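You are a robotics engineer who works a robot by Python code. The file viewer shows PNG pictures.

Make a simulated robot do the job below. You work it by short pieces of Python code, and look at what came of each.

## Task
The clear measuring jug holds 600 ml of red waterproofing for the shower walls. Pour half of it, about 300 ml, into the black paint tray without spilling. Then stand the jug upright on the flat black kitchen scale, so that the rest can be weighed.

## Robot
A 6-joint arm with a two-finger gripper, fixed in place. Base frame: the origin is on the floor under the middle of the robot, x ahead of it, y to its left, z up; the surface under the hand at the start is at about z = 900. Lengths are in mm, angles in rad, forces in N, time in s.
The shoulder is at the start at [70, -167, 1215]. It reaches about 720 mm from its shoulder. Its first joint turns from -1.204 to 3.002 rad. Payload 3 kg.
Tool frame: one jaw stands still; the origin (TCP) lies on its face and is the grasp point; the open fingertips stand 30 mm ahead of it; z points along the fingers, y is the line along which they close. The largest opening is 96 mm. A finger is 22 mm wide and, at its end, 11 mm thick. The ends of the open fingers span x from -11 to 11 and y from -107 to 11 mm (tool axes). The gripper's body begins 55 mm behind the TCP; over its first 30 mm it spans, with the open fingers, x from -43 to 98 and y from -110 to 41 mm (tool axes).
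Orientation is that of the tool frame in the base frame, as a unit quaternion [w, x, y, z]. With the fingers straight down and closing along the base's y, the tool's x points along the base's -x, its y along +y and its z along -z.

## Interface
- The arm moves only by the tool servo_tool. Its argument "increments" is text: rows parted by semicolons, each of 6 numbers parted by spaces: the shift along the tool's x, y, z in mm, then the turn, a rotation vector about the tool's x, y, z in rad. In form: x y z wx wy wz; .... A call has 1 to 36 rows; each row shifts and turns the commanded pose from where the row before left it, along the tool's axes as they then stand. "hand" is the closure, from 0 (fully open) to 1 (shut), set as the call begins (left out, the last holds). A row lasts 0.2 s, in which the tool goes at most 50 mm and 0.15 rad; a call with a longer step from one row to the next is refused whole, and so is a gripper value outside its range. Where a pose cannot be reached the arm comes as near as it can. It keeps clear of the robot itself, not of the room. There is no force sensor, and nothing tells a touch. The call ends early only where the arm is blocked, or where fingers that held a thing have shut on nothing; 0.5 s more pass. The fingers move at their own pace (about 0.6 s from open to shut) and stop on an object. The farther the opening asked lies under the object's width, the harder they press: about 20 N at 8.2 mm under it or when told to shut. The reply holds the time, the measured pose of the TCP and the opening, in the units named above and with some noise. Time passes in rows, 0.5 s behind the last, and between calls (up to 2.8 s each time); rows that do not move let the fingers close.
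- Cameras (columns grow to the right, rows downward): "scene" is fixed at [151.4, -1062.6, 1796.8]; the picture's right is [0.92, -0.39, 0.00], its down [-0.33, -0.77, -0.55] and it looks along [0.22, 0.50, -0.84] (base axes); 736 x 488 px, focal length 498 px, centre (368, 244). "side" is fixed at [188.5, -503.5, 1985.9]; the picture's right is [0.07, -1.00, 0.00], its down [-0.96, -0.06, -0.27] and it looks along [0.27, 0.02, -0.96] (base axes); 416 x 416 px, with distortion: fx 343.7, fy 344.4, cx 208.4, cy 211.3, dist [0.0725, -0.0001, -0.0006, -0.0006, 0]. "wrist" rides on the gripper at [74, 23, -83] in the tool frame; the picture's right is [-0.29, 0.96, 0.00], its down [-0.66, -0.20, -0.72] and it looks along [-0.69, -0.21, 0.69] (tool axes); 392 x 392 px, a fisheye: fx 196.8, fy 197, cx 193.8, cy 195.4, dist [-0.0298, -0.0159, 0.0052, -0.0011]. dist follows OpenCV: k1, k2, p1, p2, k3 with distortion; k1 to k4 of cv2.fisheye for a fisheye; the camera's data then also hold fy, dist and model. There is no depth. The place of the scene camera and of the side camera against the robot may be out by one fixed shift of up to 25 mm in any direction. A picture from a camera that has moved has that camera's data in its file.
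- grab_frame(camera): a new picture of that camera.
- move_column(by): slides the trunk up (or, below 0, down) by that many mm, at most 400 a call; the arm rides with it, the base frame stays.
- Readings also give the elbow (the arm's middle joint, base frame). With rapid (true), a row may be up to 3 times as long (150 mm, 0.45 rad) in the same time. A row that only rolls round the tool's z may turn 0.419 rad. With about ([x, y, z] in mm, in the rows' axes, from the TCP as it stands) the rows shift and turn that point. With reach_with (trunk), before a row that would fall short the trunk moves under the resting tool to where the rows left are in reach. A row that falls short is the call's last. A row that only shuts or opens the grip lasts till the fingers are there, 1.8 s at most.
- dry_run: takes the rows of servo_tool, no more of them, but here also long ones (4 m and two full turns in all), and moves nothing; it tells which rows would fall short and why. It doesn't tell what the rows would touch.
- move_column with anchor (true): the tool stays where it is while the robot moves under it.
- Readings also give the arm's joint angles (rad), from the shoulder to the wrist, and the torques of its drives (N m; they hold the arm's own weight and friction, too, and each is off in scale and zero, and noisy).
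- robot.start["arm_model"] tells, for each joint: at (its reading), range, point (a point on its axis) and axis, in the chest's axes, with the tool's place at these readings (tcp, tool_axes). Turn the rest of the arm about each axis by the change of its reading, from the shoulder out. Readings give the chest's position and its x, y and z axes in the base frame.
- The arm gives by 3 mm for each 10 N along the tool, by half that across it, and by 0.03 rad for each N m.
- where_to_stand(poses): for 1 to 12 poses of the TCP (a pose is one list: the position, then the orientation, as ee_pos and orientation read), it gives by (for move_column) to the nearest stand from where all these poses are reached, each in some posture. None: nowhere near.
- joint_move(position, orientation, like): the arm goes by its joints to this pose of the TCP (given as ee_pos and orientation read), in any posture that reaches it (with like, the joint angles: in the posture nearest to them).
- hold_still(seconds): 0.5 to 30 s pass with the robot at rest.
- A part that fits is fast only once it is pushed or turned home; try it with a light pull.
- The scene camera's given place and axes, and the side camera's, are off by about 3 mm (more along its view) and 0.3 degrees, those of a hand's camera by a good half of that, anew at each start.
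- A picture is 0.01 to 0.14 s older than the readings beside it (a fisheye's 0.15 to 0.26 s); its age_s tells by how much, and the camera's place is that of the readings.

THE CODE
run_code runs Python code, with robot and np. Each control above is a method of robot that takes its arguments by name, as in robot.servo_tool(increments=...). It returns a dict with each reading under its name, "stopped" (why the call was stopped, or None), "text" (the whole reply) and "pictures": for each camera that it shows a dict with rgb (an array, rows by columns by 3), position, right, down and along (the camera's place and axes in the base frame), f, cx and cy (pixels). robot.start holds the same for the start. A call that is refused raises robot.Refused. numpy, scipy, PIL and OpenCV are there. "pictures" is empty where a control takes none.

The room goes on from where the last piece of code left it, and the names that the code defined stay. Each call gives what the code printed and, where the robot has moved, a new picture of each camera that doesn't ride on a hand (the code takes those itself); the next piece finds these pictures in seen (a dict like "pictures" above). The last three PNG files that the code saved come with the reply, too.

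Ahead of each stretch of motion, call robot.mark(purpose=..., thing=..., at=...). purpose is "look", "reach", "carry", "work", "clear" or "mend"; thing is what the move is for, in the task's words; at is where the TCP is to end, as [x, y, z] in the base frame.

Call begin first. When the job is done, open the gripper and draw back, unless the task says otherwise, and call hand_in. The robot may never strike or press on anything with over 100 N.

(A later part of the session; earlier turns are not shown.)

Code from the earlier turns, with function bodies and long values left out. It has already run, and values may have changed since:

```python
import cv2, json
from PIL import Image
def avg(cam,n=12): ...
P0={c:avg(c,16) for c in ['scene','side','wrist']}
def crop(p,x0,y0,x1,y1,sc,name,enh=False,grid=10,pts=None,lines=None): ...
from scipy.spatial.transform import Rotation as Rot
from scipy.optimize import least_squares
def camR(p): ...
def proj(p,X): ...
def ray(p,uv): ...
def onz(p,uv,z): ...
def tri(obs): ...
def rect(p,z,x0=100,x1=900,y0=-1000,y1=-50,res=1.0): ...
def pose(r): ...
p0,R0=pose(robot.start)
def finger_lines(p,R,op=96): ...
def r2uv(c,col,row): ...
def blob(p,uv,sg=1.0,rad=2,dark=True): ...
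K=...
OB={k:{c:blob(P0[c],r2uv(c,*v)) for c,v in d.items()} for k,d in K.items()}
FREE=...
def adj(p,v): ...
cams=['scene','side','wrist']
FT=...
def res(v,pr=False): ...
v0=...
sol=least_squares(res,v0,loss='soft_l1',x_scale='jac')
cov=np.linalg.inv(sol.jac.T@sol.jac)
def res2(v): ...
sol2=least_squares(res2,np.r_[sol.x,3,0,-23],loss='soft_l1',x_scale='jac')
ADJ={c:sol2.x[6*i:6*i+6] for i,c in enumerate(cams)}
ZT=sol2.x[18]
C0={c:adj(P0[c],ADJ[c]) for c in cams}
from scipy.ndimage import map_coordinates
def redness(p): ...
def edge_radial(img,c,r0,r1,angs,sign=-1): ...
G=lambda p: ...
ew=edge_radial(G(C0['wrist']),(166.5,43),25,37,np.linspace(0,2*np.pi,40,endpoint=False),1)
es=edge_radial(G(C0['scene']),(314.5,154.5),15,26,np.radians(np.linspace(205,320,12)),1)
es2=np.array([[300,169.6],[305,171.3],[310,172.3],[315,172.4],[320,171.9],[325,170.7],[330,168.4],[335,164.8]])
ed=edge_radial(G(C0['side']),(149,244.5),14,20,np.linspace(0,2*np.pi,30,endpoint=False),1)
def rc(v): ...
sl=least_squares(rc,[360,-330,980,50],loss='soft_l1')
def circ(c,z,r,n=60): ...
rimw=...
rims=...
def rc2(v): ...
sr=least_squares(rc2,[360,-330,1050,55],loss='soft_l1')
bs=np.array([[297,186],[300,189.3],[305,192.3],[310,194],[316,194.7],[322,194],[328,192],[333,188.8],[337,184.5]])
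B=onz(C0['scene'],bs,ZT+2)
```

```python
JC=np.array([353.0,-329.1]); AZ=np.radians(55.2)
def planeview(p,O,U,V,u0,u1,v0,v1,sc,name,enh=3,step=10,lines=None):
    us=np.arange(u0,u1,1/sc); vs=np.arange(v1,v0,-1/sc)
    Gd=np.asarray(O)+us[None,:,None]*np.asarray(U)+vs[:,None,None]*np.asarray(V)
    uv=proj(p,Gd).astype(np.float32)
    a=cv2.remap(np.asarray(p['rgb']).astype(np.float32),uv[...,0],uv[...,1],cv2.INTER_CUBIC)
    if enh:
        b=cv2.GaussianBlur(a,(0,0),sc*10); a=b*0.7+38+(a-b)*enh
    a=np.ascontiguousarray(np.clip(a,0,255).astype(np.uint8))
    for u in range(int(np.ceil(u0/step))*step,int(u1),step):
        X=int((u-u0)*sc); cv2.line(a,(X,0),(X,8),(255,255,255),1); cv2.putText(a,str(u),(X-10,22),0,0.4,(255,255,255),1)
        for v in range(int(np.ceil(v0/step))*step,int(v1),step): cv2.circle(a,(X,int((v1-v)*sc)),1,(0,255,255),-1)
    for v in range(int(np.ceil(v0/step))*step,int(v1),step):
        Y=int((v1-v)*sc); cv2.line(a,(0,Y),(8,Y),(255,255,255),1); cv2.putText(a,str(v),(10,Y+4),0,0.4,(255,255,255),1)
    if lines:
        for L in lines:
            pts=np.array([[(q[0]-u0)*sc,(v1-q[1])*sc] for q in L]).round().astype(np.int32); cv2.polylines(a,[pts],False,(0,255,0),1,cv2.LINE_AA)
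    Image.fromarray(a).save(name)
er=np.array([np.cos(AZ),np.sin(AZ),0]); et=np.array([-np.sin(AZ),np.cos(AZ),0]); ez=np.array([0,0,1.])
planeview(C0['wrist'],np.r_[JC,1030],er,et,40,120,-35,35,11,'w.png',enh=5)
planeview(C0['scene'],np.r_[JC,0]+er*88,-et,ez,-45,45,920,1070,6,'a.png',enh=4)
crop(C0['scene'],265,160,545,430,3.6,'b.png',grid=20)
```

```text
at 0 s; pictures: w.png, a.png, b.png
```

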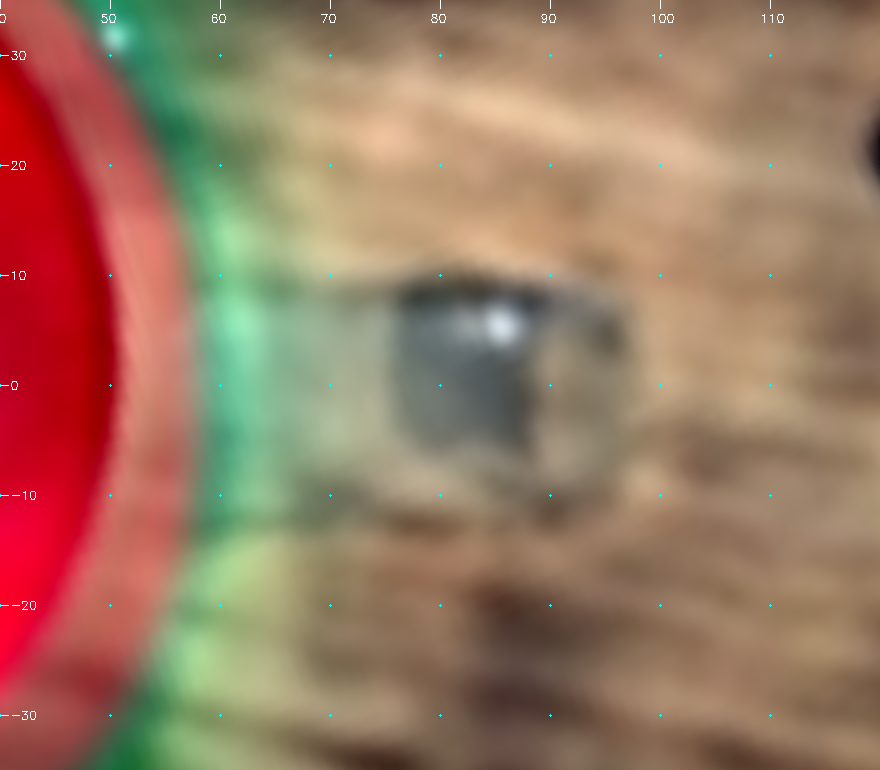

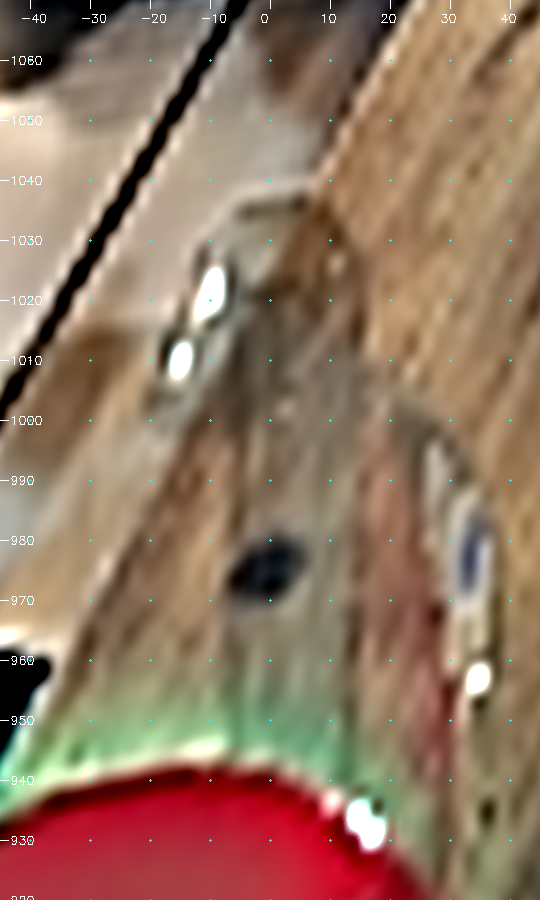

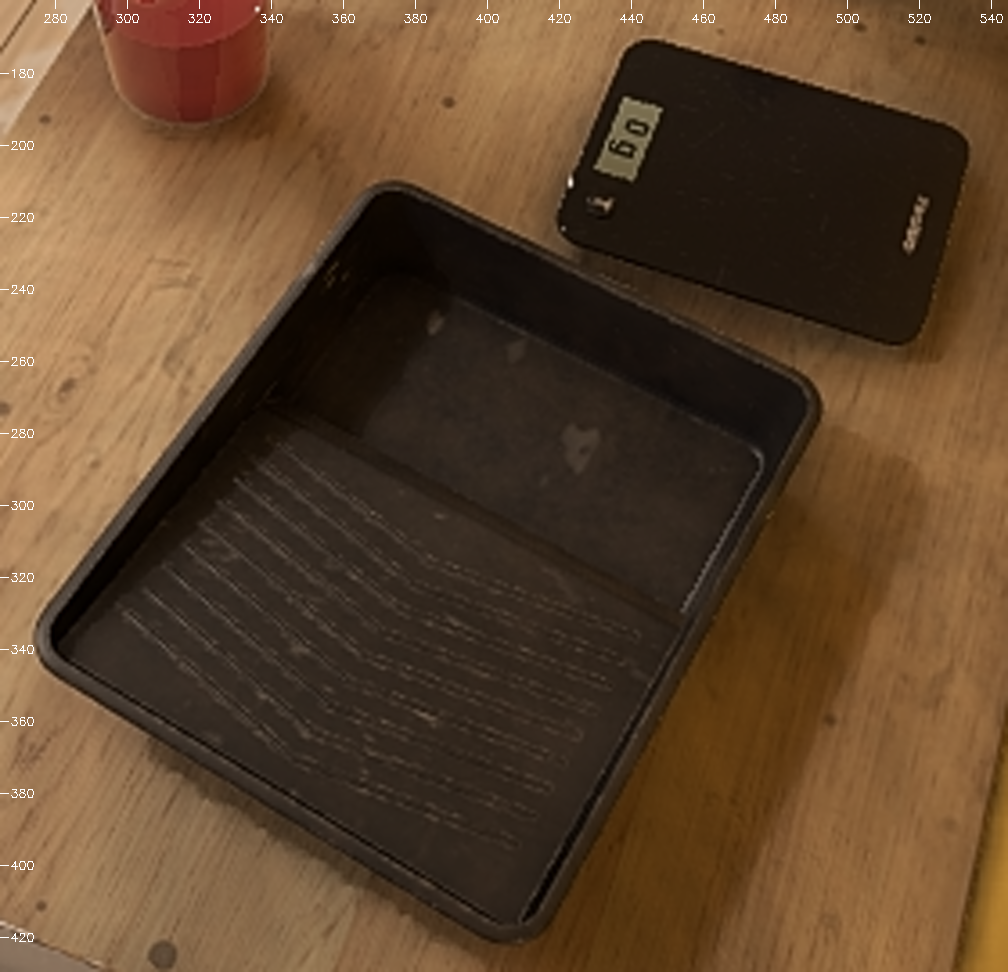

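```python
X=np.array([1.,0,0]);Y=np.array([0,1.,0])
def mosaic(names,out):
    ims=[Image.open(n) for n in names]; W=sum(i.width for i in ims); H=max(i.height for i in ims); m=Image.new('RGB',(W,H)); x=0
    for i in ims: m.paste(i,(x,0)); x+=i.width
    m.save(out)
for nm,d in dict(c1=dict(scene=(390,474),side=(448,469),wrist=(497,478)),c2=dict(scene=(626,303),side=(680,299),wrist=(747,302)),c3=dict(scene=(842,595),side=(888,589)),c4=dict(scene=(604,768),side=(659,757)),
   s1=dict(scene=(349,270),side=(375,265),wrist=(391,272)),s2=dict(scene=(503,119),side=(526,110),wrist=(544,123))).items():
    print(nm,tri([(C0[c],r2uv(c,*v)) for c,v in d.items()]))
for c in ['scene','side']: planeview(C0[c],[0,0,968],-Y,X,450,950,100,620,1.5,c+'_t.png',enh=0,step=50)
mosaic(['scene_t.png','side_t.png'],'a.png')
for c in cams: planeview(C0[c],[0,0,918],-Y,X,400,720,480,800,1.7,c+'_t.png',enh=0,step=50)
mosaic(['scene_t.png','side_t.png','wrist_t.png'],'b.png'); Image.open('a.png').save('c.png')
AM=robot.start['arm_model']; 
AX=np.array(AM['axis']); PT=np.array(AM['point']); AT=np.array(AM['at']); RG=np.array(AM['range'])
CH=np.array(robot.start['chest position']); CA=np.array(robot.start['chest axes']).T
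def fk(q,dz=0,full=False):
    R=np.eye(3); t=np.zeros(3); pts=[]
    for i in range(7):
        pts.append(R@PT[i]+t)
        if i==2: continue
        Ri=Rot.from_rotvec(AX[i]/np.linalg.norm(AX[i])*(q[i]-AT[i])).as_matrix()
        t=t+R@(PT[i]-Ri@PT[i]); R=R@Ri
    p=CA@(R@np.array(AM['tcp'])+t)+CH+[0,0,dz]; Rt=CA@R@np.array(AM['tool_axes']).T
    if full: return p,Rt,np.array(pts)@CA.T+CH+[0,0,dz]
    return p,Rt
IDX=[0,1,3,4,5,6]
def ik(p,R,q0,dz=0):
    def f(v):
        q=np.zeros(7); q[IDX]=v; a,b=fk(q,dz); return np.r_[a-p,200*Rot.from_matrix(b@R.T).as_rotvec()]
    s=least_squares(f,np.clip(np.array(q0)[IDX],RG[IDX,0]+1e-4,RG[IDX,1]-1e-4),bounds=(RG[IDX,0],RG[IDX,1])); q=np.zeros(7); q[IDX]=s.x; return q,np.linalg.norm(s.fun)
print(fk(AT,full=True))
```

```text
c1 (array([ 409.3  , -505.487,  962.751]), [array([ 0.2, -0.2]), array([ 0.2, -0.6]), array([-0.2, -1.1])])
c2 (array([ 562.273, -718.365,  962.183]), [array([-0.1,  0.1]), array([0. , 0.3]), array([0.2, 0.4])])
c3 (array([ 298.011, -911.389,  958.494]), [array([-0.5,  0.2]), array([ 0. , -0.3])])
c4 (array([ 142.963, -698.302,  964.097]), [array([-0.1,  0. ]), array([ 0. , -0.1])])
s1 (array([ 616.089, -434.842,  915.655]), [array([-0.9,  0.5]), array([-0.1, -0.8]), array([-0.2, -0. ])])
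s2 (array([ 761.708, -581.298,  915.404]), [array([-0.4,  0.2]), array([0.2, 0. ]), array([0.3, 0.3])])
(array([ 437.403, -309.611, 1219.589]), array([[-1.   ,  0.   ,  0.001],
       [ 0.   ,  1.   ,  0.   ],
       [-0.001,  0.   , -1.   ]]), array([[  70.   , -103.001, 1215.722],
       [  70.   , -167.201, 1215.674],
       [  92.544, -210.244, 1277.66 ],
       [ 171.139, -310.655, 1412.875],
       [ 253.549, -338.09 , 1427.754],
       [ 437.136, -309.648, 1409.591],
       [ 437.198, -309.622, 1354.59 ]]))
at 0 s; pictures: wrist_t.png, b.png, c.png
```

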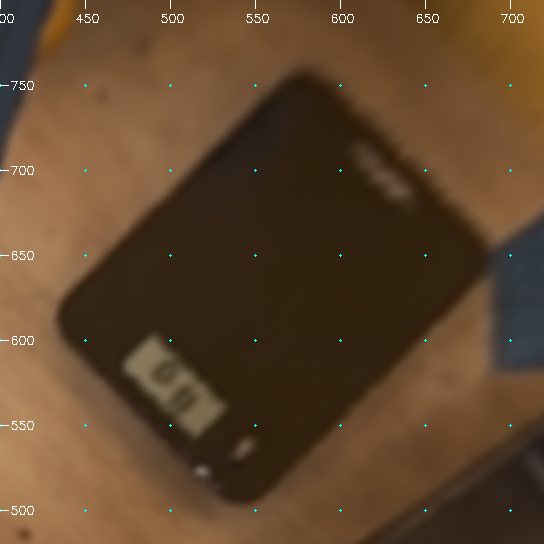

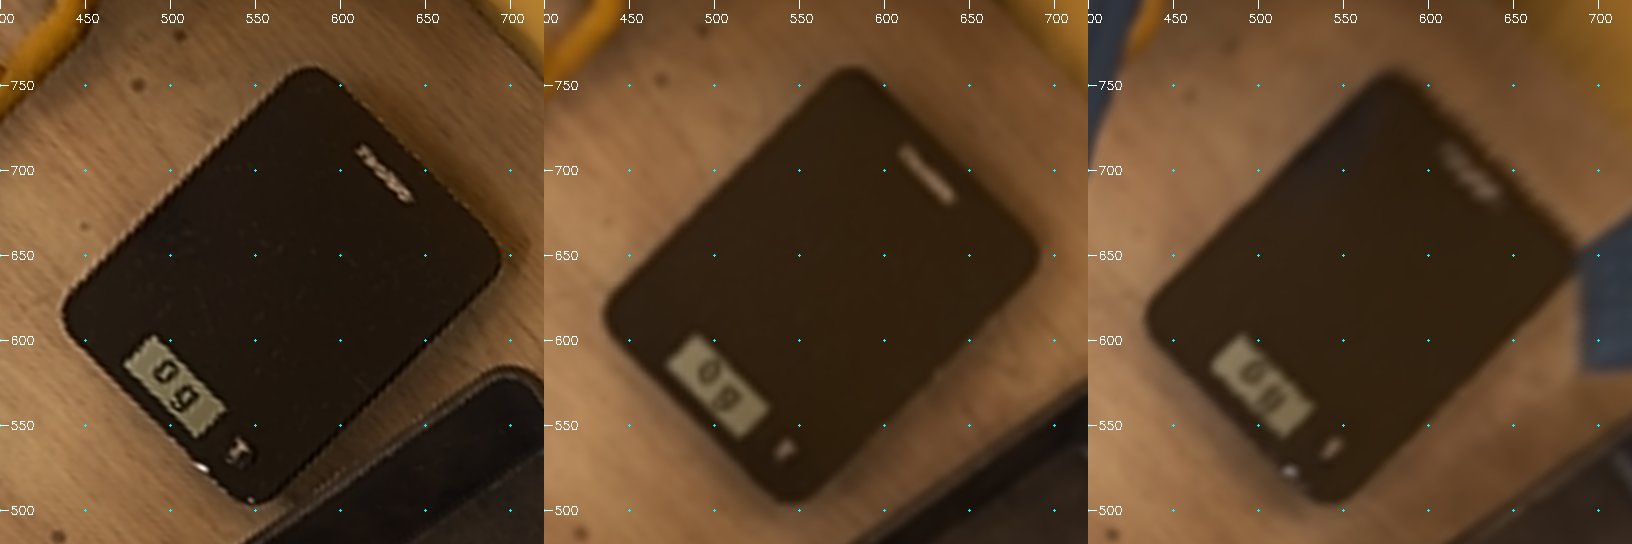

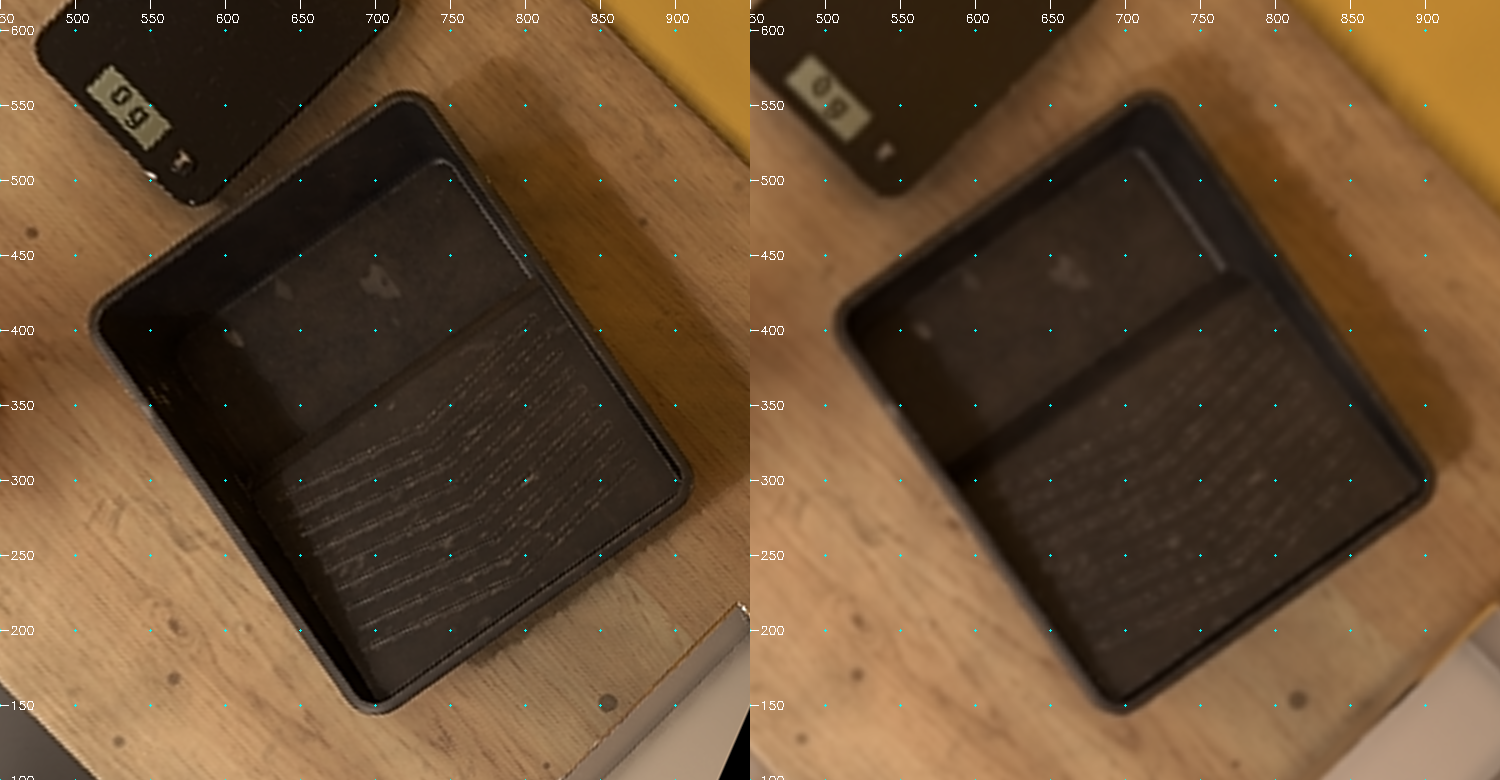

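```python
from scipy.spatial.transform import Slerp
def T(R,p): M=np.eye(4); M[:3,:3]=R; M[:3,3]=p; return M
def jugR(az,tilt=0): return (Rot.from_euler('z',az,degrees=True)*Rot.from_euler('y',tilt,degrees=True)).as_matrix()
def graspT(phi,rtip=54.5,zbar=106,t=10):
    s,c=np.sin(np.radians(phi)),np.cos(np.radians(phi))
    zt=np.array([c,0,-s]); xt=np.array([s,0,c]); yt=np.cross(zt,xt)
    rc=rtip+11*s; d=(95-rc)/c; tip=np.array([-95,-t,zbar])+zt*d
    return T(np.stack([xt,yt,zt],1),tip-30*zt)
LIP=np.array([68.,0,145.])
def jug_at_lip(lip,az,tilt): R=jugR(az,tilt); return T(R,np.array(lip)-R@LIP)
def interp(A,B,s):
    return T(Slerp([0,1],Rot.from_matrix([A[:3,:3],B[:3,:3]]))(s).as_matrix(),A[:3,3]*(1-s)+B[:3,3]*s)
J0=T(jugR(235.0),np.r_[JC,ZT]); T0=T(R0,p0)
for phi in [45]:
  for dz in [0,70]:
    Gt=graspT(phi); print(phi,dz,Gt[:3,3])
    W=[('pre',J0@Gt@T(np.eye(3),[0,8,-80])),('g',J0@Gt),('lift',T(jugR(245),np.r_[JC,ZT+50])@Gt),('mid',jug_at_lip([370,-500,1075],290,10)@Gt),('p40',jug_at_lip([401,-601,1040],300,40)@Gt),('p55',jug_at_lip([401,-601,1020],300,55)@Gt),('p70',jug_at_lip([401,-601,1005],300,70)@Gt),('back',jug_at_lip([401,-601,1050],300,35)@Gt),('up',T(jugR(310),[400,-530,1000])@Gt),('over',T(jugR(322),[640,-570,980])@Gt),('set',T(jugR(322),[640,-570,918])@Gt),('ret',T(jugR(322),[640,-570,918])@Gt@T(np.eye(3),[0,8,-100]))]
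    q=AT.copy(); A=T0
    for n,B in W:
        em=0
        for s in np.linspace(0,1,9)[1:]:
            M=interp(A,B,s); q,e=ik(M[:3,3],M[:3,:3],q,dz); em=max(em,e)
        f=fk(q,dz,True)[2]; print(n,B[:3,3].round(),q.round(2),round(em,1),'elbow',f[3].round(),'wrist',f[5].round()); A=B
print(RG.T)
```

```text
45 0 [-83.491 -10.     94.491]
pre [ 419. -204. 1050.] [-0.54  2.57  0.    1.77 -0.85  1.14  2.45] 136.2 elbow [ 206. -310. 1391.] wrist [ 405. -242. 1231.]
g [ 393. -255.  994.] [-0.71  2.57  0.    1.72 -0.98  1.1   2.52] 131.3 elbow [ 235. -310. 1364.] wrist [ 407. -251. 1173.]
lift [ 379. -249. 1044.] [-0.5   2.57  0.    1.88 -1.08  1.15  2.45] 98.6 elbow [ 200. -310. 1396.] wrist [ 379. -233. 1218.]
mid [ 307. -355. 1052.] [-0.03  1.81  0.    2.28 -1.98  1.66  1.96] 81.9 elbow [  99. -423. 1276.] wrist [ 279. -243. 1205.]
p40 [ 318. -477. 1099.] [ 0.28  1.59  0.    1.31 -1.7   1.87  0.76] 42.5 elbow [  95. -430. 1229.] wrist [ 347. -469. 1294.]
p55 [ 328. -495. 1115.] [-0.09  1.82  0.    1.04 -1.22  1.77  0.55] 23.4 elbow [ 103. -422. 1277.] wrist [ 345. -524. 1302.]
p70 [ 343. -520. 1130.] [-0.95  2.1   0.    0.32 -0.48  2.01  0.09] 6.1 elbow [ 194. -394. 1270.] wrist [ 378. -583. 1303.]
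back [ 316. -473. 1096.] [ 0.27  1.6   0.    1.39 -1.74  1.85  0.83] 37.6 elbow [  95. -430. 1231.] wrist [ 350. -450. 1291.]
up [ 339. -472. 1094.] [ 0.09  1.74  0.    1.89 -2.14  1.56  1.28] 68.8 elbow [  94. -426. 1262.] wrist [ 338. -330. 1235.]
over [ 568. -526. 1074.] [ 0.88  0.86  0.    0.99 -2.73  1.23  0.18] 53.7 elbow [ 220. -366. 1128.] wrist [ 462. -444. 1209.]
set [ 568. -526. 1012.] [ 0.76  0.83  0.    0.94 -2.7   1.07  0.21] 0.0 elbow [ 212. -362. 1107.] wrist [ 462. -444. 1147.]
ret [ 507. -489. 1083.] [ 0.52  1.12  0.    1.45 -2.46  1.34  0.49] 0.0 elbow [ 151. -404. 1131.] wrist [ 402. -407. 1218.]
45 70 [-83.491 -10.     94.491]
pre [ 419. -204. 1050.] [-0.72  2.57  0.    1.75 -0.86  0.97  2.48] 138.6 elbow [ 236. -310. 1433.] wrist [ 407. -246. 1242.]
g [ 393. -255.  994.] [-0.91  2.57  0.    1.66 -0.97  0.93  2.53] 134.4 elbow [ 261. -310. 1399.] wrist [ 405. -260. 1183.]
lift [ 379. -249. 1044.] [-0.71  2.57  0.    1.83 -1.12  0.98  2.51] 105.9 elbow [ 234. -310. 1435.] wrist [ 381. -240. 1228.]
mid [ 307. -355. 1052.] [-0.35  1.88  0.    2.27 -2.14  1.4   2.16] 87.6 elbow [ 124. -417. 1352.] wrist [ 270. -252. 1207.]
p40 [ 318. -477. 1099.] [ 0.01  1.58  0.    1.3  -1.64  1.64  0.78] 44.9 elbow [  98. -430. 1289.] wrist [ 358. -471. 1288.]
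p55 [ 328. -495. 1115.] [-0.08  1.64  0.    1.09 -1.38  1.68  0.57] 31.0 elbow [  99. -429. 1303.] wrist [ 345. -524. 1302.]
p70 [ 343. -520. 1130.] [-1.15  2.07  0.    0.36 -0.34  1.86  0.07] 0.6 elbow [ 196. -398. 1312.] wrist [ 382. -589. 1302.]
back [ 316. -473. 1096.] [-0.01  1.59  0.    1.39 -1.7   1.61  0.87] 44.1 elbow [  98. -430. 1291.] wrist [ 360. -449. 1283.]
up [ 339. -472. 1094.] [-0.27  1.8   0.    1.95 -2.31  1.34  1.61] 64.2 elbow [ 112. -423. 1335.] wrist [ 325. -325. 1212.]
over [ 568. -526. 1074.] [ 0.75  0.83  0.    0.93 -2.7   1.05  0.21] 48.9 elbow [ 211. -361. 1175.] wrist [ 462. -444. 1209.]
set [ 568. -526. 1012.] [ 0.7   0.77  0.    0.78 -2.72  0.86  0.19] 0.0 elbow [ 213. -350. 1160.] wrist [ 462. -444. 1147.]
ret [ 507. -489. 1083.] [ 0.36  1.08  0.    1.42 -2.5   1.17  0.55] 0.0 elbow [ 139. -399. 1179.] wrist [ 402. -407. 1218.]
[[-1.152 -0.401  0.     0.035 -2.862 -2.007 -3.002]
 [ 2.967  2.566  0.     2.513  2.862  2.007  3.002]]
at 0 s; pictures: none, as the robot has not moved
```

```python
AXn=np.array([a/max(np.linalg.norm(a),1e-9) for a in AX])
def rv(a,t):
    K=np.array([[0,-a[2],a[1]],[a[2],0,-a[0]],[-a[1],a[0],0]]); return np.eye(3)+np.sin(t)*K+(1-np.cos(t))*K@K
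def sp1(a,u,v):
    u=u-a*(a@u); v=v-a*(a@v); return np.arctan2(a@np.cross(u,v),u@v)
def sp2(a1,a2,u,v):
    d=a1@a2; al=(d*(a2@u)-a1@v)/(d*d-1); be=(d*(a1@v)-a2@u)/(d*d-1); cr=np.cross(a1,a2)
    g2=(u@u-al*al-be*be-2*al*be*d)/(cr@cr)
    if g2<0: return []
    return [(sp1(a1,z,v),sp1(a2,u,z)) for z in [al*a1+be*a2+g*cr for g in (np.sqrt(g2),-np.sqrt(g2))]]
TA=np.array(AM['tool_axes']).T; WT=TA.T@(PT[5]-np.array(AM['tcp']))
def wrapq(q):
    mid=RG.mean(1); return (q-mid+np.pi)%(2*np.pi)-np.pi+mid
def ikall(M,dz=0):
    R=CA.T@M[:3,:3]; p=CA.T@(M[:3,3]-CH-[0,0,dz]); w=p+R@WT; S=PT[1]; D=np.linalg.norm(w-S)
    a=AXn[3]; u=PT[5]-PT[3]; v=S-PT[3]; up=u-a*(a@u); vp=v-a*(a@v); d2=D*D-(a@(u-v))**2
    c=(up@up+vp@vp-d2)/(2*np.linalg.norm(up)*np.linalg.norm(vp))
    if abs(c)>1: return {}
    t0=sp1(a,u,v); out={}
    for i,t4 in enumerate((t0-np.arccos(c),t0+np.arccos(c))):
        w4=PT[3]+rv(a,t4)@u
        for j,(t1,t2) in enumerate(sp2(AXn[0],AXn[1],w4-S,w-S)):
            Rr=(rv(AXn[0],t1)@rv(AXn[1],t2)@rv(a,t4)).T@R@TA.T
            for k,(t5,t6) in enumerate(sp2(AXn[4],AXn[5],AXn[6],Rr@AXn[6])):
                t7=sp1(AXn[6],AXn[5],(rv(AXn[4],t5)@rv(AXn[5],t6)).T@Rr@AXn[5])
                out[(i,j,k)]=wrapq(AT+np.array([t1,t2,0,t4,t5,t6,t7]))
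    return out
def marg(q): return np.minimum(q-RG[:,0],RG[:,1]-q)[IDX].min()
for n,B in [('start',T0)]+W:
    print(n)
    for k,q in ikall(B).items():
        if marg(q)>-0.6: print('   ',k,q.round(2),round(marg(q),2),fk(q,0,True)[2][3].round(), np.linalg.norm(fk(q)[0]-B[:3,3]).round(1))
```

```text
start
    (0, 0, 0) [ 1.32  0.29  0.    1.27  0.14 -2.6  -0.16] -0.59 [ 320. -243. 1181.] 38.2
    (0, 0, 1) [ 1.32  0.29  0.    1.27 -3.    2.6   2.98] -0.59 [ 320. -243. 1181.] 107.3
    (0, 1, 0) [-0.36  2.56  0.    1.27  2.6  -1.47 -0.16] 0.0 [ 172. -311. 1412.] 113.9
    (0, 1, 1) [-0.36  2.56  0.    1.27 -0.54  1.47  2.98] 0.0 [ 172. -311. 1412.] 0.0
pre
    (0, 0, 0) [ 0.78 -0.37  0.    1.32 -1.28 -2.44 -1.52] -0.43 [ 261.  -71. 1061.] 40.9
    (0, 0, 1) [ 0.78 -0.37  0.    1.32  1.86  2.44  1.62] -0.43 [ 261.  -71. 1061.] 106.3
g
    (0, 0, 0) [ 0.57 -0.24  0.    1.47 -1.15 -2.34 -1.5 ] -0.34 [ 232. -104. 1017.] 33.9
    (0, 0, 1) [ 0.57 -0.24  0.    1.47  2.    2.34  1.64] -0.34 [ 232. -104. 1017.] 108.7
    (0, 1, 0) [-1.01  3.05  0.    1.47  2.4  -1.26 -0.57] -0.48 [ 306. -191. 1332.] 113.3
    (0, 1, 1) [-1.01  3.05  0.    1.47 -0.74  1.26  2.57] -0.48 [ 306. -191. 1332.] 11.4
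lift
    (0, 0, 0) [ 0.57 -0.38  0.    1.69 -1.46 -2.28 -1.9 ] -0.27 [ 226.  -69. 1026.] 50.5
    (0, 0, 1) [ 0.57 -0.38  0.    1.69  1.68  2.28  1.24] -0.27 [ 226.  -69. 1026.] 102.0
    (0, 1, 0) [-0.78  3.1   0.    1.69  2.34 -1.2  -0.65] -0.54 [ 274. -178. 1383.] 112.9
    (0, 1, 1) [-0.78  3.1   0.    1.69 -0.8   1.2   2.5 ] -0.54 [ 274. -178. 1383.] 14.8
mid
p40
p55
    (0, 0, 0) [ 0.7   1.14  0.    1.14  1.02 -2.18 -2.47] -0.17 [ 162. -406. 1149.] 79.9
    (0, 0, 1) [ 0.7   1.14  0.    1.14 -2.13  2.18  0.67] -0.17 [ 162. -406. 1149.] 81.1
    (0, 1, 0) [-0.09  1.74  0.    1.14  1.86 -1.7  -2.51] 0.3 [ 101. -426. 1257.] 106.2
    (0, 1, 1) [-0.09  1.74  0.    1.14 -1.28  1.7   0.63] 0.3 [ 101. -426. 1257.] 41.0
p70
back
up
over
    (0, 0, 0) [ 0.89  0.61  0.    0.96  0.16 -1.16 -2.83] 0.17 [ 254. -318. 1101.] 39.3
    (0, 0, 1) [ 0.89  0.61  0.    0.96 -2.98  1.16  0.31] -0.12 [ 254. -318. 1101.] 106.9
    (0, 1, 0) [-0.92  2.29  0.    0.96  2.29 -0.37 -2.72] 0.23 [ 225. -364. 1299.] 112.5
    (0, 1, 1) [-0.92  2.29  0.    0.96 -0.85  0.37  0.43] 0.23 [ 225. -364. 1299.] 17.7
set
    (0, 0, 0) [ 0.76  0.6   0.    0.91  0.17 -1.01 -2.78] 0.22 [ 240. -315. 1078.] 39.6
    (0, 0, 1) [ 0.76  0.6   0.    0.91 -2.97  1.01  0.36] -0.11 [ 240. -315. 1078.] 106.8
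    (0, 1, 0) [-1.11  2.31  0.    0.91  2.43 -0.25 -2.76] 0.04 [ 241. -360. 1270.] 113.5
    (0, 1, 1) [-1.11  2.31  0.    0.91 -0.71  0.25  0.38] 0.04 [ 241. -360. 1270.] 9.5
ret
    (0, 0, 0) [ 0.52  0.8   0.    1.47  0.35 -1.35 -2.61] 0.39 [ 185. -356. 1071.] 49.2
    (0, 0, 1) [ 0.52  0.8   0.    1.47 -2.79  1.35  0.53] 0.07 [ 185. -356. 1071.] 102.7
    (0, 1, 0) [-0.51  2.    0.    1.47  1.24 -0.55 -1.99] 0.56 [ 148. -406. 1298.] 88.5
    (0, 1, 1) [-0.51  2.    0.    1.47 -1.9   0.55  1.15] 0.56 [ 148. -406. 1298.] 71.6
at 0 s; pictures: none, as the robot has not moved
```

```python
TCP0=np.array(AM['tcp'])
def fkJ(q,dz=0):
    R=CA.copy(); t=CH+[0,0,dz]; ps=[]; ax=[]
    for i in IDX:
        ps.append(R@PT[i]+t); ax.append(R@AXn[i]); Ri=rv(AXn[i],q[i]-AT[i]); t=t+R@(PT[i]-Ri@PT[i]); R=R@Ri
    p=R@TCP0+t; ps=np.array(ps); ax=np.array(ax)
    return p,R@TA,np.vstack([np.cross(ax,p-ps).T,200*ax.T])
def ikn(M,q0,dz=0,it=40):
    q=np.array(q0,float)
    for k in range(it):
        p,R,J=fkJ(q,dz); e=np.r_[M[:3,3]-p,200*cv2.Rodrigues(M[:3,:3]@R.T)[0].ravel()]; n=np.linalg.norm(e)
        if n<0.1: break
        d=np.linalg.solve(J.T@J+(1+min(n,100)*3)*np.eye(6),J.T@e); m=np.abs(d).max(); q[IDX]+=d*min(1,0.6/m)
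    return q,n
rng=np.random.default_rng(0)
def ikall(M,dz=0,n=40):
    out=[]
    for i in range(n):
        q,e=ikn(M,rng.uniform(RG[:,0],RG[:,1]),dz); q=wrapq(q)
        if e<0.2 and not any(np.abs(q-o).max()<0.05 for o in out): out.append(q)
    return sorted(out,key=lambda q:-marg(q))
for n,B in [('start',T0)]+W:
    print(n)
    for dz in [-250,0,140]:
      for q in ikall(B,dz):
        if marg(q)>-0.3: print('   ',dz,q.round(2),round(marg(q),2),fk(q,dz,True)[2][3].round())
```

```text
start
    0 [-0.36  2.56  0.    1.27 -0.54  1.47  2.98] 0.0 [ 172. -311. 1412.]
    0 [-0.34  2.86  0.    1.46  2.87 -1.33 -0.03] -0.3 [ 180. -240. 1444.]
    140 [-0.54  2.43  0.    1.5  -0.69  1.09  3.09] -0.09 [ 195. -339. 1512.]
    140 [-0.52  2.77  0.    1.75  2.73 -0.89  0.08] -0.21 [ 215. -262. 1555.]
pre
    140 [ 0.59 -0.29  0.    1.03 -0.89 -2.13 -1.02] -0.12 [ 232.  -93. 1161.]
    140 [ 0.54 -0.11  0.    1.43  2.17  2.29  1.71] -0.29 [ 228. -138. 1146.]
g
    0 [ 0.57 -0.18  0.    1.39 -1.02 -2.3  -1.41] -0.29 [ 233. -120. 1013.]
    140 [ 0.44 -0.17  0.    1.08 -0.79 -2.   -1.01] 0.01 [ 206. -124. 1133.]
    140 [0.41 0.05 0.   1.42 2.41 2.18 1.82] -0.17 [ 199. -181. 1126.]
lift
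    0 [ 0.57 -0.25  0.    1.59 -1.24 -2.26 -1.76] -0.25 [ 230. -102. 1016.]
    140 [ 0.33 -0.24  0.    1.4  -1.   -2.02 -1.34] -0.01 [ 179. -104. 1124.]
    140 [ 0.29 -0.03  0.    1.8   2.17  2.22  1.45] -0.21 [ 172. -160. 1112.]
mid
    -250 [ 0.38  2.51  0.    1.82 -1.19  1.6   1.31] 0.06 [  18. -323. 1172.]
    -250 [ 0.41  2.8   0.    2.23  2.2  -1.32 -1.56] -0.24 [  -4. -255. 1203.]
    140 [-0.32  1.27  0.    2.21 -2.59  1.65  1.83] 0.27 [  71. -418. 1272.]
    140 [-0.31  0.33  0.    2.27 -0.28 -1.79 -1.87] 0.22 [  20. -253. 1111.]
    140 [-0.93  1.79  0.    2.43  0.46 -1.41 -0.53] 0.08 [ 132. -424. 1367.]
    140 [-0.93  2.56  0.    2.13 -2.17  0.87  2.82] 0.01 [ 262. -312. 1464.]
p40
    -250 [-0.03  2.5   0.    1.1   2.39 -1.85 -2.41] 0.06 [ 104. -324. 1176.]
    -250 [-0.09  2.36  0.    0.69 -0.97  2.    0.36] 0.01 [ 115. -352. 1148.]
p55
    0 [-0.09  1.82  0.    1.04 -1.22  1.77  0.55] 0.24 [ 103. -422. 1277.]
    0 [ 0.14  1.76  0.    1.51  1.9  -1.81 -2.12] 0.2 [  91. -425. 1268.]
    0 [ 0.45  1.46  0.    1.53  1.61 -2.1  -2.06] -0.1 [ 107. -428. 1202.]
    0 [ 0.7   1.34  0.    1.05 -2.04  2.21  0.52] -0.21 [ 130. -423. 1187.]
    140 [-0.46  1.71  0.    1.09 -1.14  1.38  0.51] 0.62 [ 110. -427. 1376.]
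    140 [ 0.07  1.39  0.    1.07 -1.67  1.69  0.56] 0.32 [ 101. -425. 1310.]
p70
    140 [ 1.2   1.04  0.    0.18 -2.8   1.99  0.04] 0.02 [ 204. -394. 1333.]
    140 [ 1.3   1.03  0.    0.07 -2.9   1.94  0.01] -0.04 [ 207. -393. 1346.]
    140 [ 0.96  0.89  0.    0.65  0.66 -2.18 -2.7 ] -0.17 [ 222. -371. 1283.]
    140 [-1.43  2.3   0.    0.37  3.14 -1.72 -2.91] -0.28 [ 247. -363. 1353.]
back
    -250 [ 0.04  2.34  0.    0.88 -1.05  1.91  0.46] 0.1 [  90. -356. 1149.]
    -250 [ 0.1   2.48  0.    1.29  2.3  -1.77 -2.31] 0.09 [  77. -329. 1174.]
up
    -250 [ 0.53  2.16  0.    1.53 -1.56  1.53  0.68] 0.41 [  21. -386. 1105.]
    -250 [ 0.61  2.05  0.    2.    1.5  -1.64 -2.04] 0.37 [  22. -400. 1081.]
over
    0 [-0.92  2.31  0.    0.91 -0.78  0.41  0.36] 0.23 [ 228. -361. 1301.]
    0 [-0.85  2.35  0.    1.35  1.36 -0.36 -1.7 ] 0.22 [ 226. -354. 1317.]
    0 [ 0.87  0.6   0.    1.13  0.15 -1.31 -2.79] 0.21 [ 253. -316. 1096.]
    0 [ 0.88  0.86  0.    0.99 -2.72  1.23  0.18] 0.14 [ 220. -366. 1128.]
    140 [ 0.68  0.53  0.    0.9   0.1  -0.91 -2.71] 0.3 [ 235. -299. 1197.]
    140 [ 0.7   0.76  0.    0.76 -2.72  0.84  0.19] 0.14 [ 214. -348. 1228.]
    140 [-1.39  2.37  0.    0.97  0.37 -0.05 -0.53] -0.23 [ 259. -351. 1363.]
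    140 [-1.41  2.37  0.    0.84 -0.09  0.06 -0.06] -0.26 [ 260. -351. 1359.]
set
    -250 [-0.73  2.43  0.    0.57 -0.58  0.91  0.1 ] 0.13 [ 224. -338. 1096.]
    -250 [ 1.58  0.49  0.    0.69 -0.12 -1.49 -3.01] -0.01 [ 301. -292.  995.]
    -250 [-0.66  2.6   0.    0.94  2.35 -0.75 -2.61] -0.04 [ 229. -302. 1127.]
    -250 [ 1.58  0.73  0.    0.71 -3.1   1.5  -0.05] -0.23 [ 265. -343.  995.]
    -250 [ 2.21  0.68  0.   -0.26  2.76  1.03 -0.02] -0.29 [ 218. -333. 1109.]
    0 [ 0.74  0.58  0.    1.09  0.14 -1.16 -2.74] 0.26 [ 238. -312. 1073.]
    0 [ 0.76  0.83  0.    0.94 -2.7   1.07  0.21] 0.16 [ 212. -362. 1107.]
    0 [-1.05  2.33  0.    1.28  1.01 -0.25 -1.32] 0.11 [ 240. -357. 1283.]
    0 [-1.11  2.32  0.    0.89 -0.66  0.27  0.34] 0.04 [ 243. -359. 1270.]
    140 [ 0.77  0.47  0.    0.54  0.02 -0.63 -2.7 ] 0.3 [ 253. -285. 1206.]
    140 [ 0.8   0.68  0.    0.39 -2.71  0.55  0.05] 0.15 [ 236. -332. 1233.]
    140 [ 1.13  0.45  0.   -0.12 -0.15 -0.3  -2.69] -0.16 [ 296. -281. 1281.]
    140 [ 1.11  0.65  0.   -0.17 -2.58  0.28 -0.31] -0.2 [ 270. -326. 1287.]
ret
    -250 [-0.3   2.44  0.    0.9  -0.88  1.03  0.27] 0.13 [ 156. -337. 1149.]
    -250 [-0.24  2.58  0.    1.32  2.12 -0.89 -2.44] -0.01 [ 150. -307. 1175.]
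    -250 [ 1.59  0.48  0.    1.05 -0.14 -1.86 -3.06] -0.06 [ 302. -289.  998.]
    -250 [ 1.59  0.76  0.    1.07 -3.08  1.87 -0.06] -0.22 [ 260. -348.  997.]
    0 [-0.44  1.99  0.    1.79  0.93 -0.74 -1.62] 0.58 [ 141. -407. 1300.]
    0 [ 0.49  0.81  0.    1.68  0.35 -1.52 -2.52] 0.48 [ 181. -356. 1069.]
    0 [-0.5   2.16  0.    1.36 -1.55  0.56  0.92] 0.4 [ 165. -385. 1330.]
    0 [ 0.52  1.12  0.    1.45 -2.46  1.34  0.49] 0.4 [ 151. -404. 1131.]
    140 [ 0.26  0.66  0.    1.5   0.18 -1.13 -2.46] 0.54 [ 149. -328. 1162.]
    140 [ 0.27  0.97  0.    1.33 -2.59  1.01  0.55] 0.27 [ 137. -384. 1220.]
    140 [-1.04  2.14  0.    1.53  0.32 -0.43 -0.79] 0.11 [ 205. -389. 1403.]
    140 [-1.06  2.38  0.    1.23 -1.93  0.23  1.67] 0.09 [ 249. -349. 1424.]
at 0 s; pictures: none, as the robot has not moved
```

```python
pw=C0['wrist']
for uv in [(192,143),(191,200),(190,240),(198,253),(230,249),(222,190),(216,170)]:
    d=R0.T@ray(pw,uv)[0]; o=R0.T@(pw['position']-p0); print(uv,(o+d*(11-o[0])/d[0]).round(1))
import time; t0=time.time()
for phi in [50,55,60,65,70,75,80,90]:
    Gt=graspT(45); s,c=np.sin(np.radians(phi)),np.cos(np.radians(phi)); zt=np.array([c,0,-s]); xt=np.array([s,0,c]); Gt=T(np.stack([xt,np.cross(zt,xt),zt],1),[-78 if phi<80 else -90,-10,95])
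    print('phi',phi)
    for dz in [-400,-300,-150,0,140]:
      for q in ikall(J0@Gt,dz,25):
        if marg(q)>-0.12: print('   ',dz,q.round(2),round(marg(q),2),fk(q,dz,True)[2][3].round())
print(time.time()-t0)
```

```text
(192, 143) [11.   1.8 29.3]
(191, 200) [ 11.    1.5 -21.3]
(190, 240) [ 11.    1.2 -42.7]
(198, 253) [ 11.    4.4 -49.1]
(230, 249) [ 11.   16.6 -49.5]
(222, 190) [ 11.   16.5 -19.1]
(216, 170) [11.  14.9 -4. ]
phi 50
    140 [ 0.4  -0.14  0.    1.2  -0.73 -2.   -1.05] 0.0 [ 196. -129. 1127.]
phi 55
    140 [ 0.37 -0.13  0.    1.29 -0.65 -2.01 -1.07] -0.0 [ 190. -133. 1123.]
phi 60
    140 [ 0.35 -0.11  0.    1.38 -0.57 -2.01 -1.08] -0.01 [ 185. -139. 1120.]
phi 65
    140 [ 0.32 -0.08  0.    1.47 -0.47 -2.02 -1.08] -0.01 [ 178. -145. 1116.]
phi 70
    140 [ 0.29 -0.05  0.    1.55 -0.37 -2.03 -1.07] -0.02 [ 172. -154. 1113.]
phi 75
    140 [ 0.26 -0.01  0.    1.63 -0.25 -2.03 -1.05] -0.02 [ 165. -164. 1109.]
    140 [ 0.26  0.41  0.    1.64 -2.96  2.05  2.12] -0.1 [ 159. -271. 1130.]
phi 80
    0 [-0.72  2.67  0.    1.75 -0.74  0.82  2.44] -0.1 [ 245. -286. 1374.]
    140 [ 0.26  0.42  0.    1.64 -2.86  1.99  2.15] -0.0 [ 158. -275. 1131.]
    140 [ 0.26 -0.    0.    1.67 -0.16 -2.02 -1.02] -0.01 [ 163. -166. 1109.]
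phi 90
    -150 [-0.26  2.54  0.    1.74 -0.64  1.17  2.29] 0.03 [ 153. -316. 1267.]
    0 [-0.65  2.49  0.    1.81 -0.8   0.74  2.4 ] 0.08 [ 219. -327. 1365.]
    140 [ 0.19  0.54  0.    1.65 -2.59  1.83  2.22] 0.18 [ 140. -303. 1140.]
    140 [ 0.18  0.11  0.    1.8   0.12 -1.98 -0.93] 0.02 [ 144. -196. 1104.]
    140 [-1.16  2.61  0.    1.64 -0.62  0.36  2.28] -0.04 [ 288. -301. 1421.]
1.4758412837982178
at 0 s; pictures: none, as the robot has not moved
```

```python
def smin(q,dz=0): return np.linalg.svd(fkJ(q,dz)[2],compute_uv=False)[-1]
def detJ(q): return np.linalg.det(fkJ(q)[2])
def turned(a,d=30):
    piv=np.r_[JC,ZT]-er*d; Rz=Rot.from_euler('z',-a,degrees=True).as_matrix(); return T(Rz,piv-Rz@piv)@J0
qa=np.array([-0.7,2.5,0,1.3,-0.7,1.2,2.7])
for phi in [45,50,55,60]:
    Gt=graspT(phi,zbar=108)
    for dz in [-80,0]:
        print('phi',phi,'dz',dz)
        for a in [20,25,30,35]:
            q,e=ikn(turned(a)@Gt,qa,dz); print('  turn',a,q.round(2),round(e,1),round(marg(q),2))
        for az in [290,305,320]:
            q,e=ikn(T(jugR(az),[636,-566,918])@Gt,[-1,2.3,0,.8,-.6,.5,.3],dz); print('  scale',az,q.round(2),round(e,1),round(marg(q),2),round(smin(q),1))
        for az in [245,260,275,290]:
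            o=[]
            for tl,z in [(30,1050),(44,1035),(55,1018),(66,1008)]:
                q,e=ikn(jug_at_lip([402,-592,z],az,tl)@Gt,[-.5,2.0,0,.8,-.8,1.4,1.0],dz); o.append((round(e,1),round(marg(q),2),round(smin(q))))
            print('  pour',az,[tuple(map(float,x)) for x in o],q.round(2))
```

```text
0.0 -0.36
  turn 25 [-1.04  2.9   0.    0.96 -0.61  1.77  2.52] 0.0 -0.33
  turn 30 [-1.1   2.87  0.    0.84 -0.58  1.84  2.53] 0.0 -0.3
  turn 35 [-1.17  2.84  0.    0.7  -0.56  1.92  2.54] 0.0 -0.27
  scale 290 [-1.27  2.66  0.    0.36 -0.78  0.97  1.  ] 0.0 -0.11 23.6
  scale 305 [-0.98  2.51  0.    0.8  -0.96  0.66  0.89] 0.0 0.05 44.5
  scale 320 [-0.85  2.33  0.    0.94 -0.89  0.48  0.48] 0.1 0.23 39.3
  pour 245 [(0.0, 0.09, 52.0), (0.0, 0.19, 41.0), (0.0, 0.26, 25.0), (18.5, 0.24, 25.0)] [-0.73  2.23  0.    0.48 -0.31  1.76  1.2 ]
  pour 260 [(0.0, 0.22, 69.0), (0.1, 0.29, 57.0), (0.0, 0.31, 43.0), (7.1, 0.1, 19.0)] [-0.77  2.22  0.    0.39 -0.33  1.91  0.94]
  pour 275 [(0.0, 0.43, 62.0), (0.0, 0.4, 60.0), (0.0, 0.27, 50.0), (2.0, -0.09, 4.0)] [-0.9   2.21  0.    0.18 -0.32  2.1   0.61]
  pour 290 [(5.6, -0.03, 9.0), (0.0, 0.25, 48.0), (0.0, 0.19, 50.0), (0.0, -0.15, 6.0)] [-0.86  2.19  0.    0.18 -0.46  2.16  0.3 ]
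phi 45 dz 0
  turn 20 [-1.19  2.93  0.    1.02 -0.6   1.57  2.56] 0.0 -0.37
  turn 25 [-1.24  2.9   0.    0.9  -0.57  1.64  2.57] 0.1 -0.34
  turn 30 [-1.31  2.87  0.    0.77 -0.53  1.72  2.57] 0.0 -0.31
  turn 35 [-1.38  2.84  0.    0.61 -0.49  1.8   2.57] 0.0 -0.28
  scale 290 [-1.5   2.66  0.    0.25 -0.71  0.88  1.06] 0.0 -0.35 14.9
  scale 305 [-1.19  2.53  0.    0.76 -0.95  0.52  1.  ] 0.1 -0.04 38.6
  scale 320 [-1.08  2.35  0.    0.91 -0.82  0.3   0.53] 0.0 0.07 28.7
  pour 245 [(0.0, 0.15, 58.0), (0.1, 0.27, 50.0), (0.0, 0.36, 41.0), (0.1, 0.25, 24.0)] [-0.9   2.15  0.    0.5  -0.21  1.63  1.18]
  pour 260 [(0.0, 0.3, 66.0), (0.0, 0.4, 57.0), (0.0, 0.45, 48.0), (0.0, 0.32, 31.0)] [-0.79  2.12  0.    0.6  -0.35  1.68  0.96]
  pour 275 [(0.0, 0.59, 44.0), (0.0, 0.54, 48.0), (0.0, 0.46, 47.0), (0.0, 0.25, 34.0)] [-0.72  2.08  0.    0.64 -0.48  1.76  0.71]
  pour 290 [(46.3, 0.13, 14.0), (3.8, -0.0, 19.0), (0.0, 0.33, 39.0), (0.0, 0.18, 34.0)] [-0.67  2.06  0.    0.64 -0.61  1.83  0.44]
phi 50 dz -80
  turn 20 [-0.93  2.89  0.    1.16 -0.61  1.6   2.53] 0.0 -0.33
  turn 25 [-0.98  2.86  0.    1.06 -0.59  1.67  2.55] 0.0 -0.3
  turn 30 [-1.03  2.84  0.    0.95 -0.56  1.73  2.57] 0.0 -0.27
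  turn 35 [-1.09  2.81  0.    0.84 -0.54  1.79  2.59] 0.1 -0.24
  scale 290 [-1.38  2.64  0.    0.15 -0.59  1.08  0.84] 4.9 -0.23 5.4
  scale 305 [-1.04  2.51  0.    0.7  -0.77  0.73  0.72] 0.0 0.06 42.1
  scale 320 [-0.91  2.35  0.    0.85 -0.69  0.57  0.32] 0.0 0.22 42.6
  pour 245 [(0.0, 0.13, 51.0), (0.0, 0.22, 39.0), (0.0, 0.26, 22.0), (22.5, 0.22, 23.0)] [-0.75  2.21  0.    0.47 -0.22  1.78  1.18]
  pour 260 [(0.0, 0.26, 66.0), (0.0, 0.32, 55.0), (0.0, 0.27, 39.0), (21.5, -0.04, 1.0)] [-0.97  2.22  0.    0.17 -0.13  2.04  0.89]
  pour 275 [(0.0, 0.46, 60.0), (0.0, 0.37, 58.0), (0.0, 0.22, 46.0), (11.1, -0.25, 17.0)] [-1.13  2.2   0.   -0.06 -0.12  2.25  0.58]
  pour 290 [(0.8, 0.11, 9.0), (0.0, 0.24, 49.0), (0.0, 0.14, 47.0), (7.0, -0.38, 29.0)] [-1.23  2.21  0.   -0.21 -0.22  2.39  0.17]
phi 50 dz 0
  turn 20 [-1.13  2.9   0.    1.11 -0.59  1.46  2.58] 0.0 -0.33
  turn 25 [-1.18  2.87  0.    1.01 -0.55  1.52  2.59] 0.0 -0.3
  turn 30 [-1.23  2.84  0.    0.9  -0.52  1.59  2.6 ] 0.1 -0.28
  turn 35 [-1.28  2.81  0.    0.78 -0.48  1.66  2.61] 0.0 -0.25
  scale 290 [-1.62  2.65  0.    0.04 -0.49  0.99  0.88] 8.6 -0.46 4.9
  scale 305 [-1.24  2.51  0.    0.67 -0.72  0.59  0.78] 0.0 -0.09 38.7
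  scale 320 [-1.13  2.35  0.    0.84 -0.57  0.39  0.3 ] 0.0 0.02 35.6
  pour 245 [(0.0, 0.19, 56.0), (0.0, 0.31, 48.0), (0.0, 0.37, 39.0), (0.0, 0.18, 19.0)] [-0.97  2.14  0.    0.46 -0.08  1.67  1.14]
  pour 260 [(0.0, 0.34, 63.0), (0.0, 0.43, 55.0), (0.0, 0.47, 45.0), (0.1, 0.26, 25.0)] [-0.89  2.11  0.    0.52 -0.21  1.75  0.91]
  pour 275 [(0.0, 0.62, 43.0), (0.0, 0.52, 47.0), (0.0, 0.42, 46.0), (0.1, 0.17, 27.0)] [-0.85  2.09  0.    0.53 -0.34  1.84  0.66]
  pour 290 [(48.6, 0.39, 16.0), (0.0, 0.19, 7.0), (0.0, 0.31, 41.0), (0.0, 0.08, 27.0)] [-0.83  2.08  0.    0.51 -0.47  1.93  0.37]
phi 55 dz -80
  turn 20 [-0.88  2.85  0.    1.24 -0.6   1.51  2.55] 0.0 -0.29
  turn 25 [-0.92  2.83  0.    1.15 -0.58  1.56  2.57] 0.0 -0.26
  turn 30 [-0.97  2.8   0.    1.06 -0.56  1.62  2.59] 0.0 -0.24
  turn 35 [-1.01  2.77  0.    0.96 -0.53  1.67  2.62] 0.0 -0.21
  scale 290 [-1.42  2.63  0.    0.08 -0.46  1.14  0.75] 23.4 -0.27 1.9
  scale 305 [-1.13  2.51  0.    0.55 -0.57  0.84  0.56] 0.1 0.02 33.6
  scale 320 [-1.01  2.37  0.    0.72 -0.51  0.69  0.18] 0.0 0.15 40.8
  pour 245 [(0.0, 0.17, 50.0), (0.0, 0.25, 37.0), (0.0, 0.25, 20.0), (21.6, 0.02, 8.0)] [-1.1   2.22  0.    0.09  0.11  1.98  1.14]
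  pour 260 [(0.0, 0.3, 63.0), (0.0, 0.35, 52.0), (0.0, 0.24, 36.0), (9.7, 0.02, 12.0)] [-0.87  2.17  0.    0.33 -0.13  1.98  0.95]
  pour 275 [(0.0, 0.47, 58.0), (0.0, 0.34, 55.0), (0.0, 0.17, 42.0), (17.3, -0.02, 26.0)] [-0.72  2.16  0.    0.48 -0.35  2.02  0.68]
  pour 290 [(0.1, 0.13, 14.0), (0.0, 0.21, 49.0), (0.0, 0.09, 44.0), (34.0, -0.3, 1.0)] [-1.01  2.19  0.    0.1  -0.35  2.3   0.24]
phi 55 dz 0
  turn 20 [-1.08  2.86  0.    1.2  -0.58  1.35  2.59] 0.0 -0.3
  turn 25 [-1.12  2.83  0.    1.11 -0.55  1.41  2.61] 0.0 -0.27
  turn 30 [-1.16  2.81  0.    1.02 -0.52  1.46  2.62] 0.0 -0.24
  turn 35 [-1.21  2.78  0.    0.92 -0.48  1.52  2.64] 0.0 -0.21
  scale 290 [-1.61  2.63  0.    0.05 -0.4   1.03  0.8 ] 36.8 -0.46 5.6
  scale 305 [-1.33  2.51  0.    0.53 -0.49  0.69  0.59] 0.0 -0.18 31.9
  scale 320 [-1.21  2.37  0.    0.72 -0.37  0.51  0.15] 0.0 -0.06 39.1
  pour 245 [(0.0, 0.23, 55.0), (0.0, 0.34, 47.0), (0.0, 0.34, 37.0), (0.0, 0.1, 15.0)] [-1.05  2.13  0.    0.41  0.05  1.71  1.11]
  pour 260 [(0.0, 0.38, 61.0), (0.0, 0.46, 52.0), (0.1, 0.47, 43.0), (0.0, 0.14, 18.0)] [-1.01  2.11  0.    0.43 -0.07  1.82  0.88]
  pour 275 [(0.0, 0.61, 42.0), (0.0, 0.51, 47.0), (0.0, 0.38, 44.0), (0.0, 0.07, 18.0)] [-1.01  2.1   0.    0.4  -0.18  1.94  0.61]
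  pour 290 [(37.0, 0.3, 7.0), (0.0, 0.28, 22.0), (0.0, 0.28, 42.0), (0.0, -0.04, 15.0)] [-1.03  2.1   0.    0.34 -0.3   2.05  0.31]
phi 60 dz -80
  turn 20 [-0.83  2.81  0.    1.32 -0.6   1.41  2.56] 0.0 -0.24
  turn 25 [-0.87  2.79  0.    1.24 -0.58  1.45  2.59] 0.0 -0.22
  turn 30 [-0.91  2.76  0.    1.16 -0.56  1.5   2.62] 0.0 -0.19
  turn 35 [-0.95  2.74  0.    1.08 -0.53  1.55  2.65] 0.0 -0.17
  scale 290 [-1.31  2.61  0.    0.29 -0.47  1.09  0.73] 45.0 -0.15 14.7
  scale 305 [-1.37  2.51  0.    0.19 -0.31  1.06  0.4 ] 0.1 -0.21 4.5
  scale 320 [-1.15  2.4   0.    0.52 -0.32  0.85  0.07] 0.1 0.0 29.0
  pour 245 [(0.1, 0.21, 49.0), (0.1, 0.29, 37.0), (0.0, 0.25, 20.0), (23.1, 0.03, 6.0)] [-1.11  2.2   0.    0.13  0.2   1.97  1.15]
  pour 260 [(0.1, 0.33, 61.0), (0.0, 0.38, 50.0), (0.0, 0.21, 33.0), (37.2, -0.08, 3.0)] [-1.02  2.18  0.    0.23  0.02  2.09  0.89]
  pour 275 [(0.0, 0.46, 56.0), (0.0, 0.31, 53.0), (0.0, 0.13, 39.0), (22.1, -0.01, 32.0)] [-0.68  2.15  0.    0.58 -0.35  2.02  0.67]
  pour 290 [(0.0, 0.16, 20.0), (0.0, 0.19, 49.0), (0.0, 0.03, 41.0), (22.7, -0.49, 31.0)] [-1.31  2.17  0.   -0.23 -0.11  2.49  0.21]
phi 60 dz 0
  turn 20 [-1.04  2.82  0.    1.28 -0.59  1.24  2.6 ] 0.0 -0.25
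  turn 25 [-1.07  2.79  0.    1.2  -0.56  1.29  2.62] 0.0 -0.23
  turn 30 [-1.11  2.77  0.    1.12 -0.52  1.34  2.64] 0.0 -0.2
  turn 35 [-1.15  2.74  0.    1.04 -0.49  1.39  2.66] 0.0 -0.18
  scale 290 [-1.59  2.61  0.    0.08 -0.29  1.04  0.72] 52.4 -0.44 4.6
  scale 305 [-1.57  2.52  0.    0.15 -0.2   0.92  0.41] 3.9 -0.42 0.2
  scale 320 [-1.35  2.4   0.    0.53 -0.18  0.69  0.04] 0.0 -0.2 28.5
  pour 245 [(0.0, 0.27, 53.0), (0.0, 0.37, 45.0), (0.1, 0.3, 35.0), (0.0, 0.03, 12.0)] [-1.12  2.12  0.    0.39  0.17  1.73  1.09]
  pour 260 [(0.0, 0.42, 58.0), (0.0, 0.48, 50.0), (0.0, 0.44, 40.0), (0.0, 0.01, 10.0)] [-1.14  2.11  0.    0.35  0.09  1.9   0.85]
  pour 275 [(0.1, 0.61, 41.0), (0.0, 0.49, 46.0), (0.0, 0.35, 42.0), (0.2, -0.12, 1.0)] [-1.28  2.12  0.    0.17  0.07  2.1   0.57]
  pour 290 [(26.4, 0.07, 20.0), (0.0, 0.3, 29.0), (0.0, 0.24, 41.0), (4.0, -0.15, 5.0)] [-1.2   2.12  0.    0.22 -0.16  2.16  0.26]
at 0 s; pictures: none, as the robot has not moved
```

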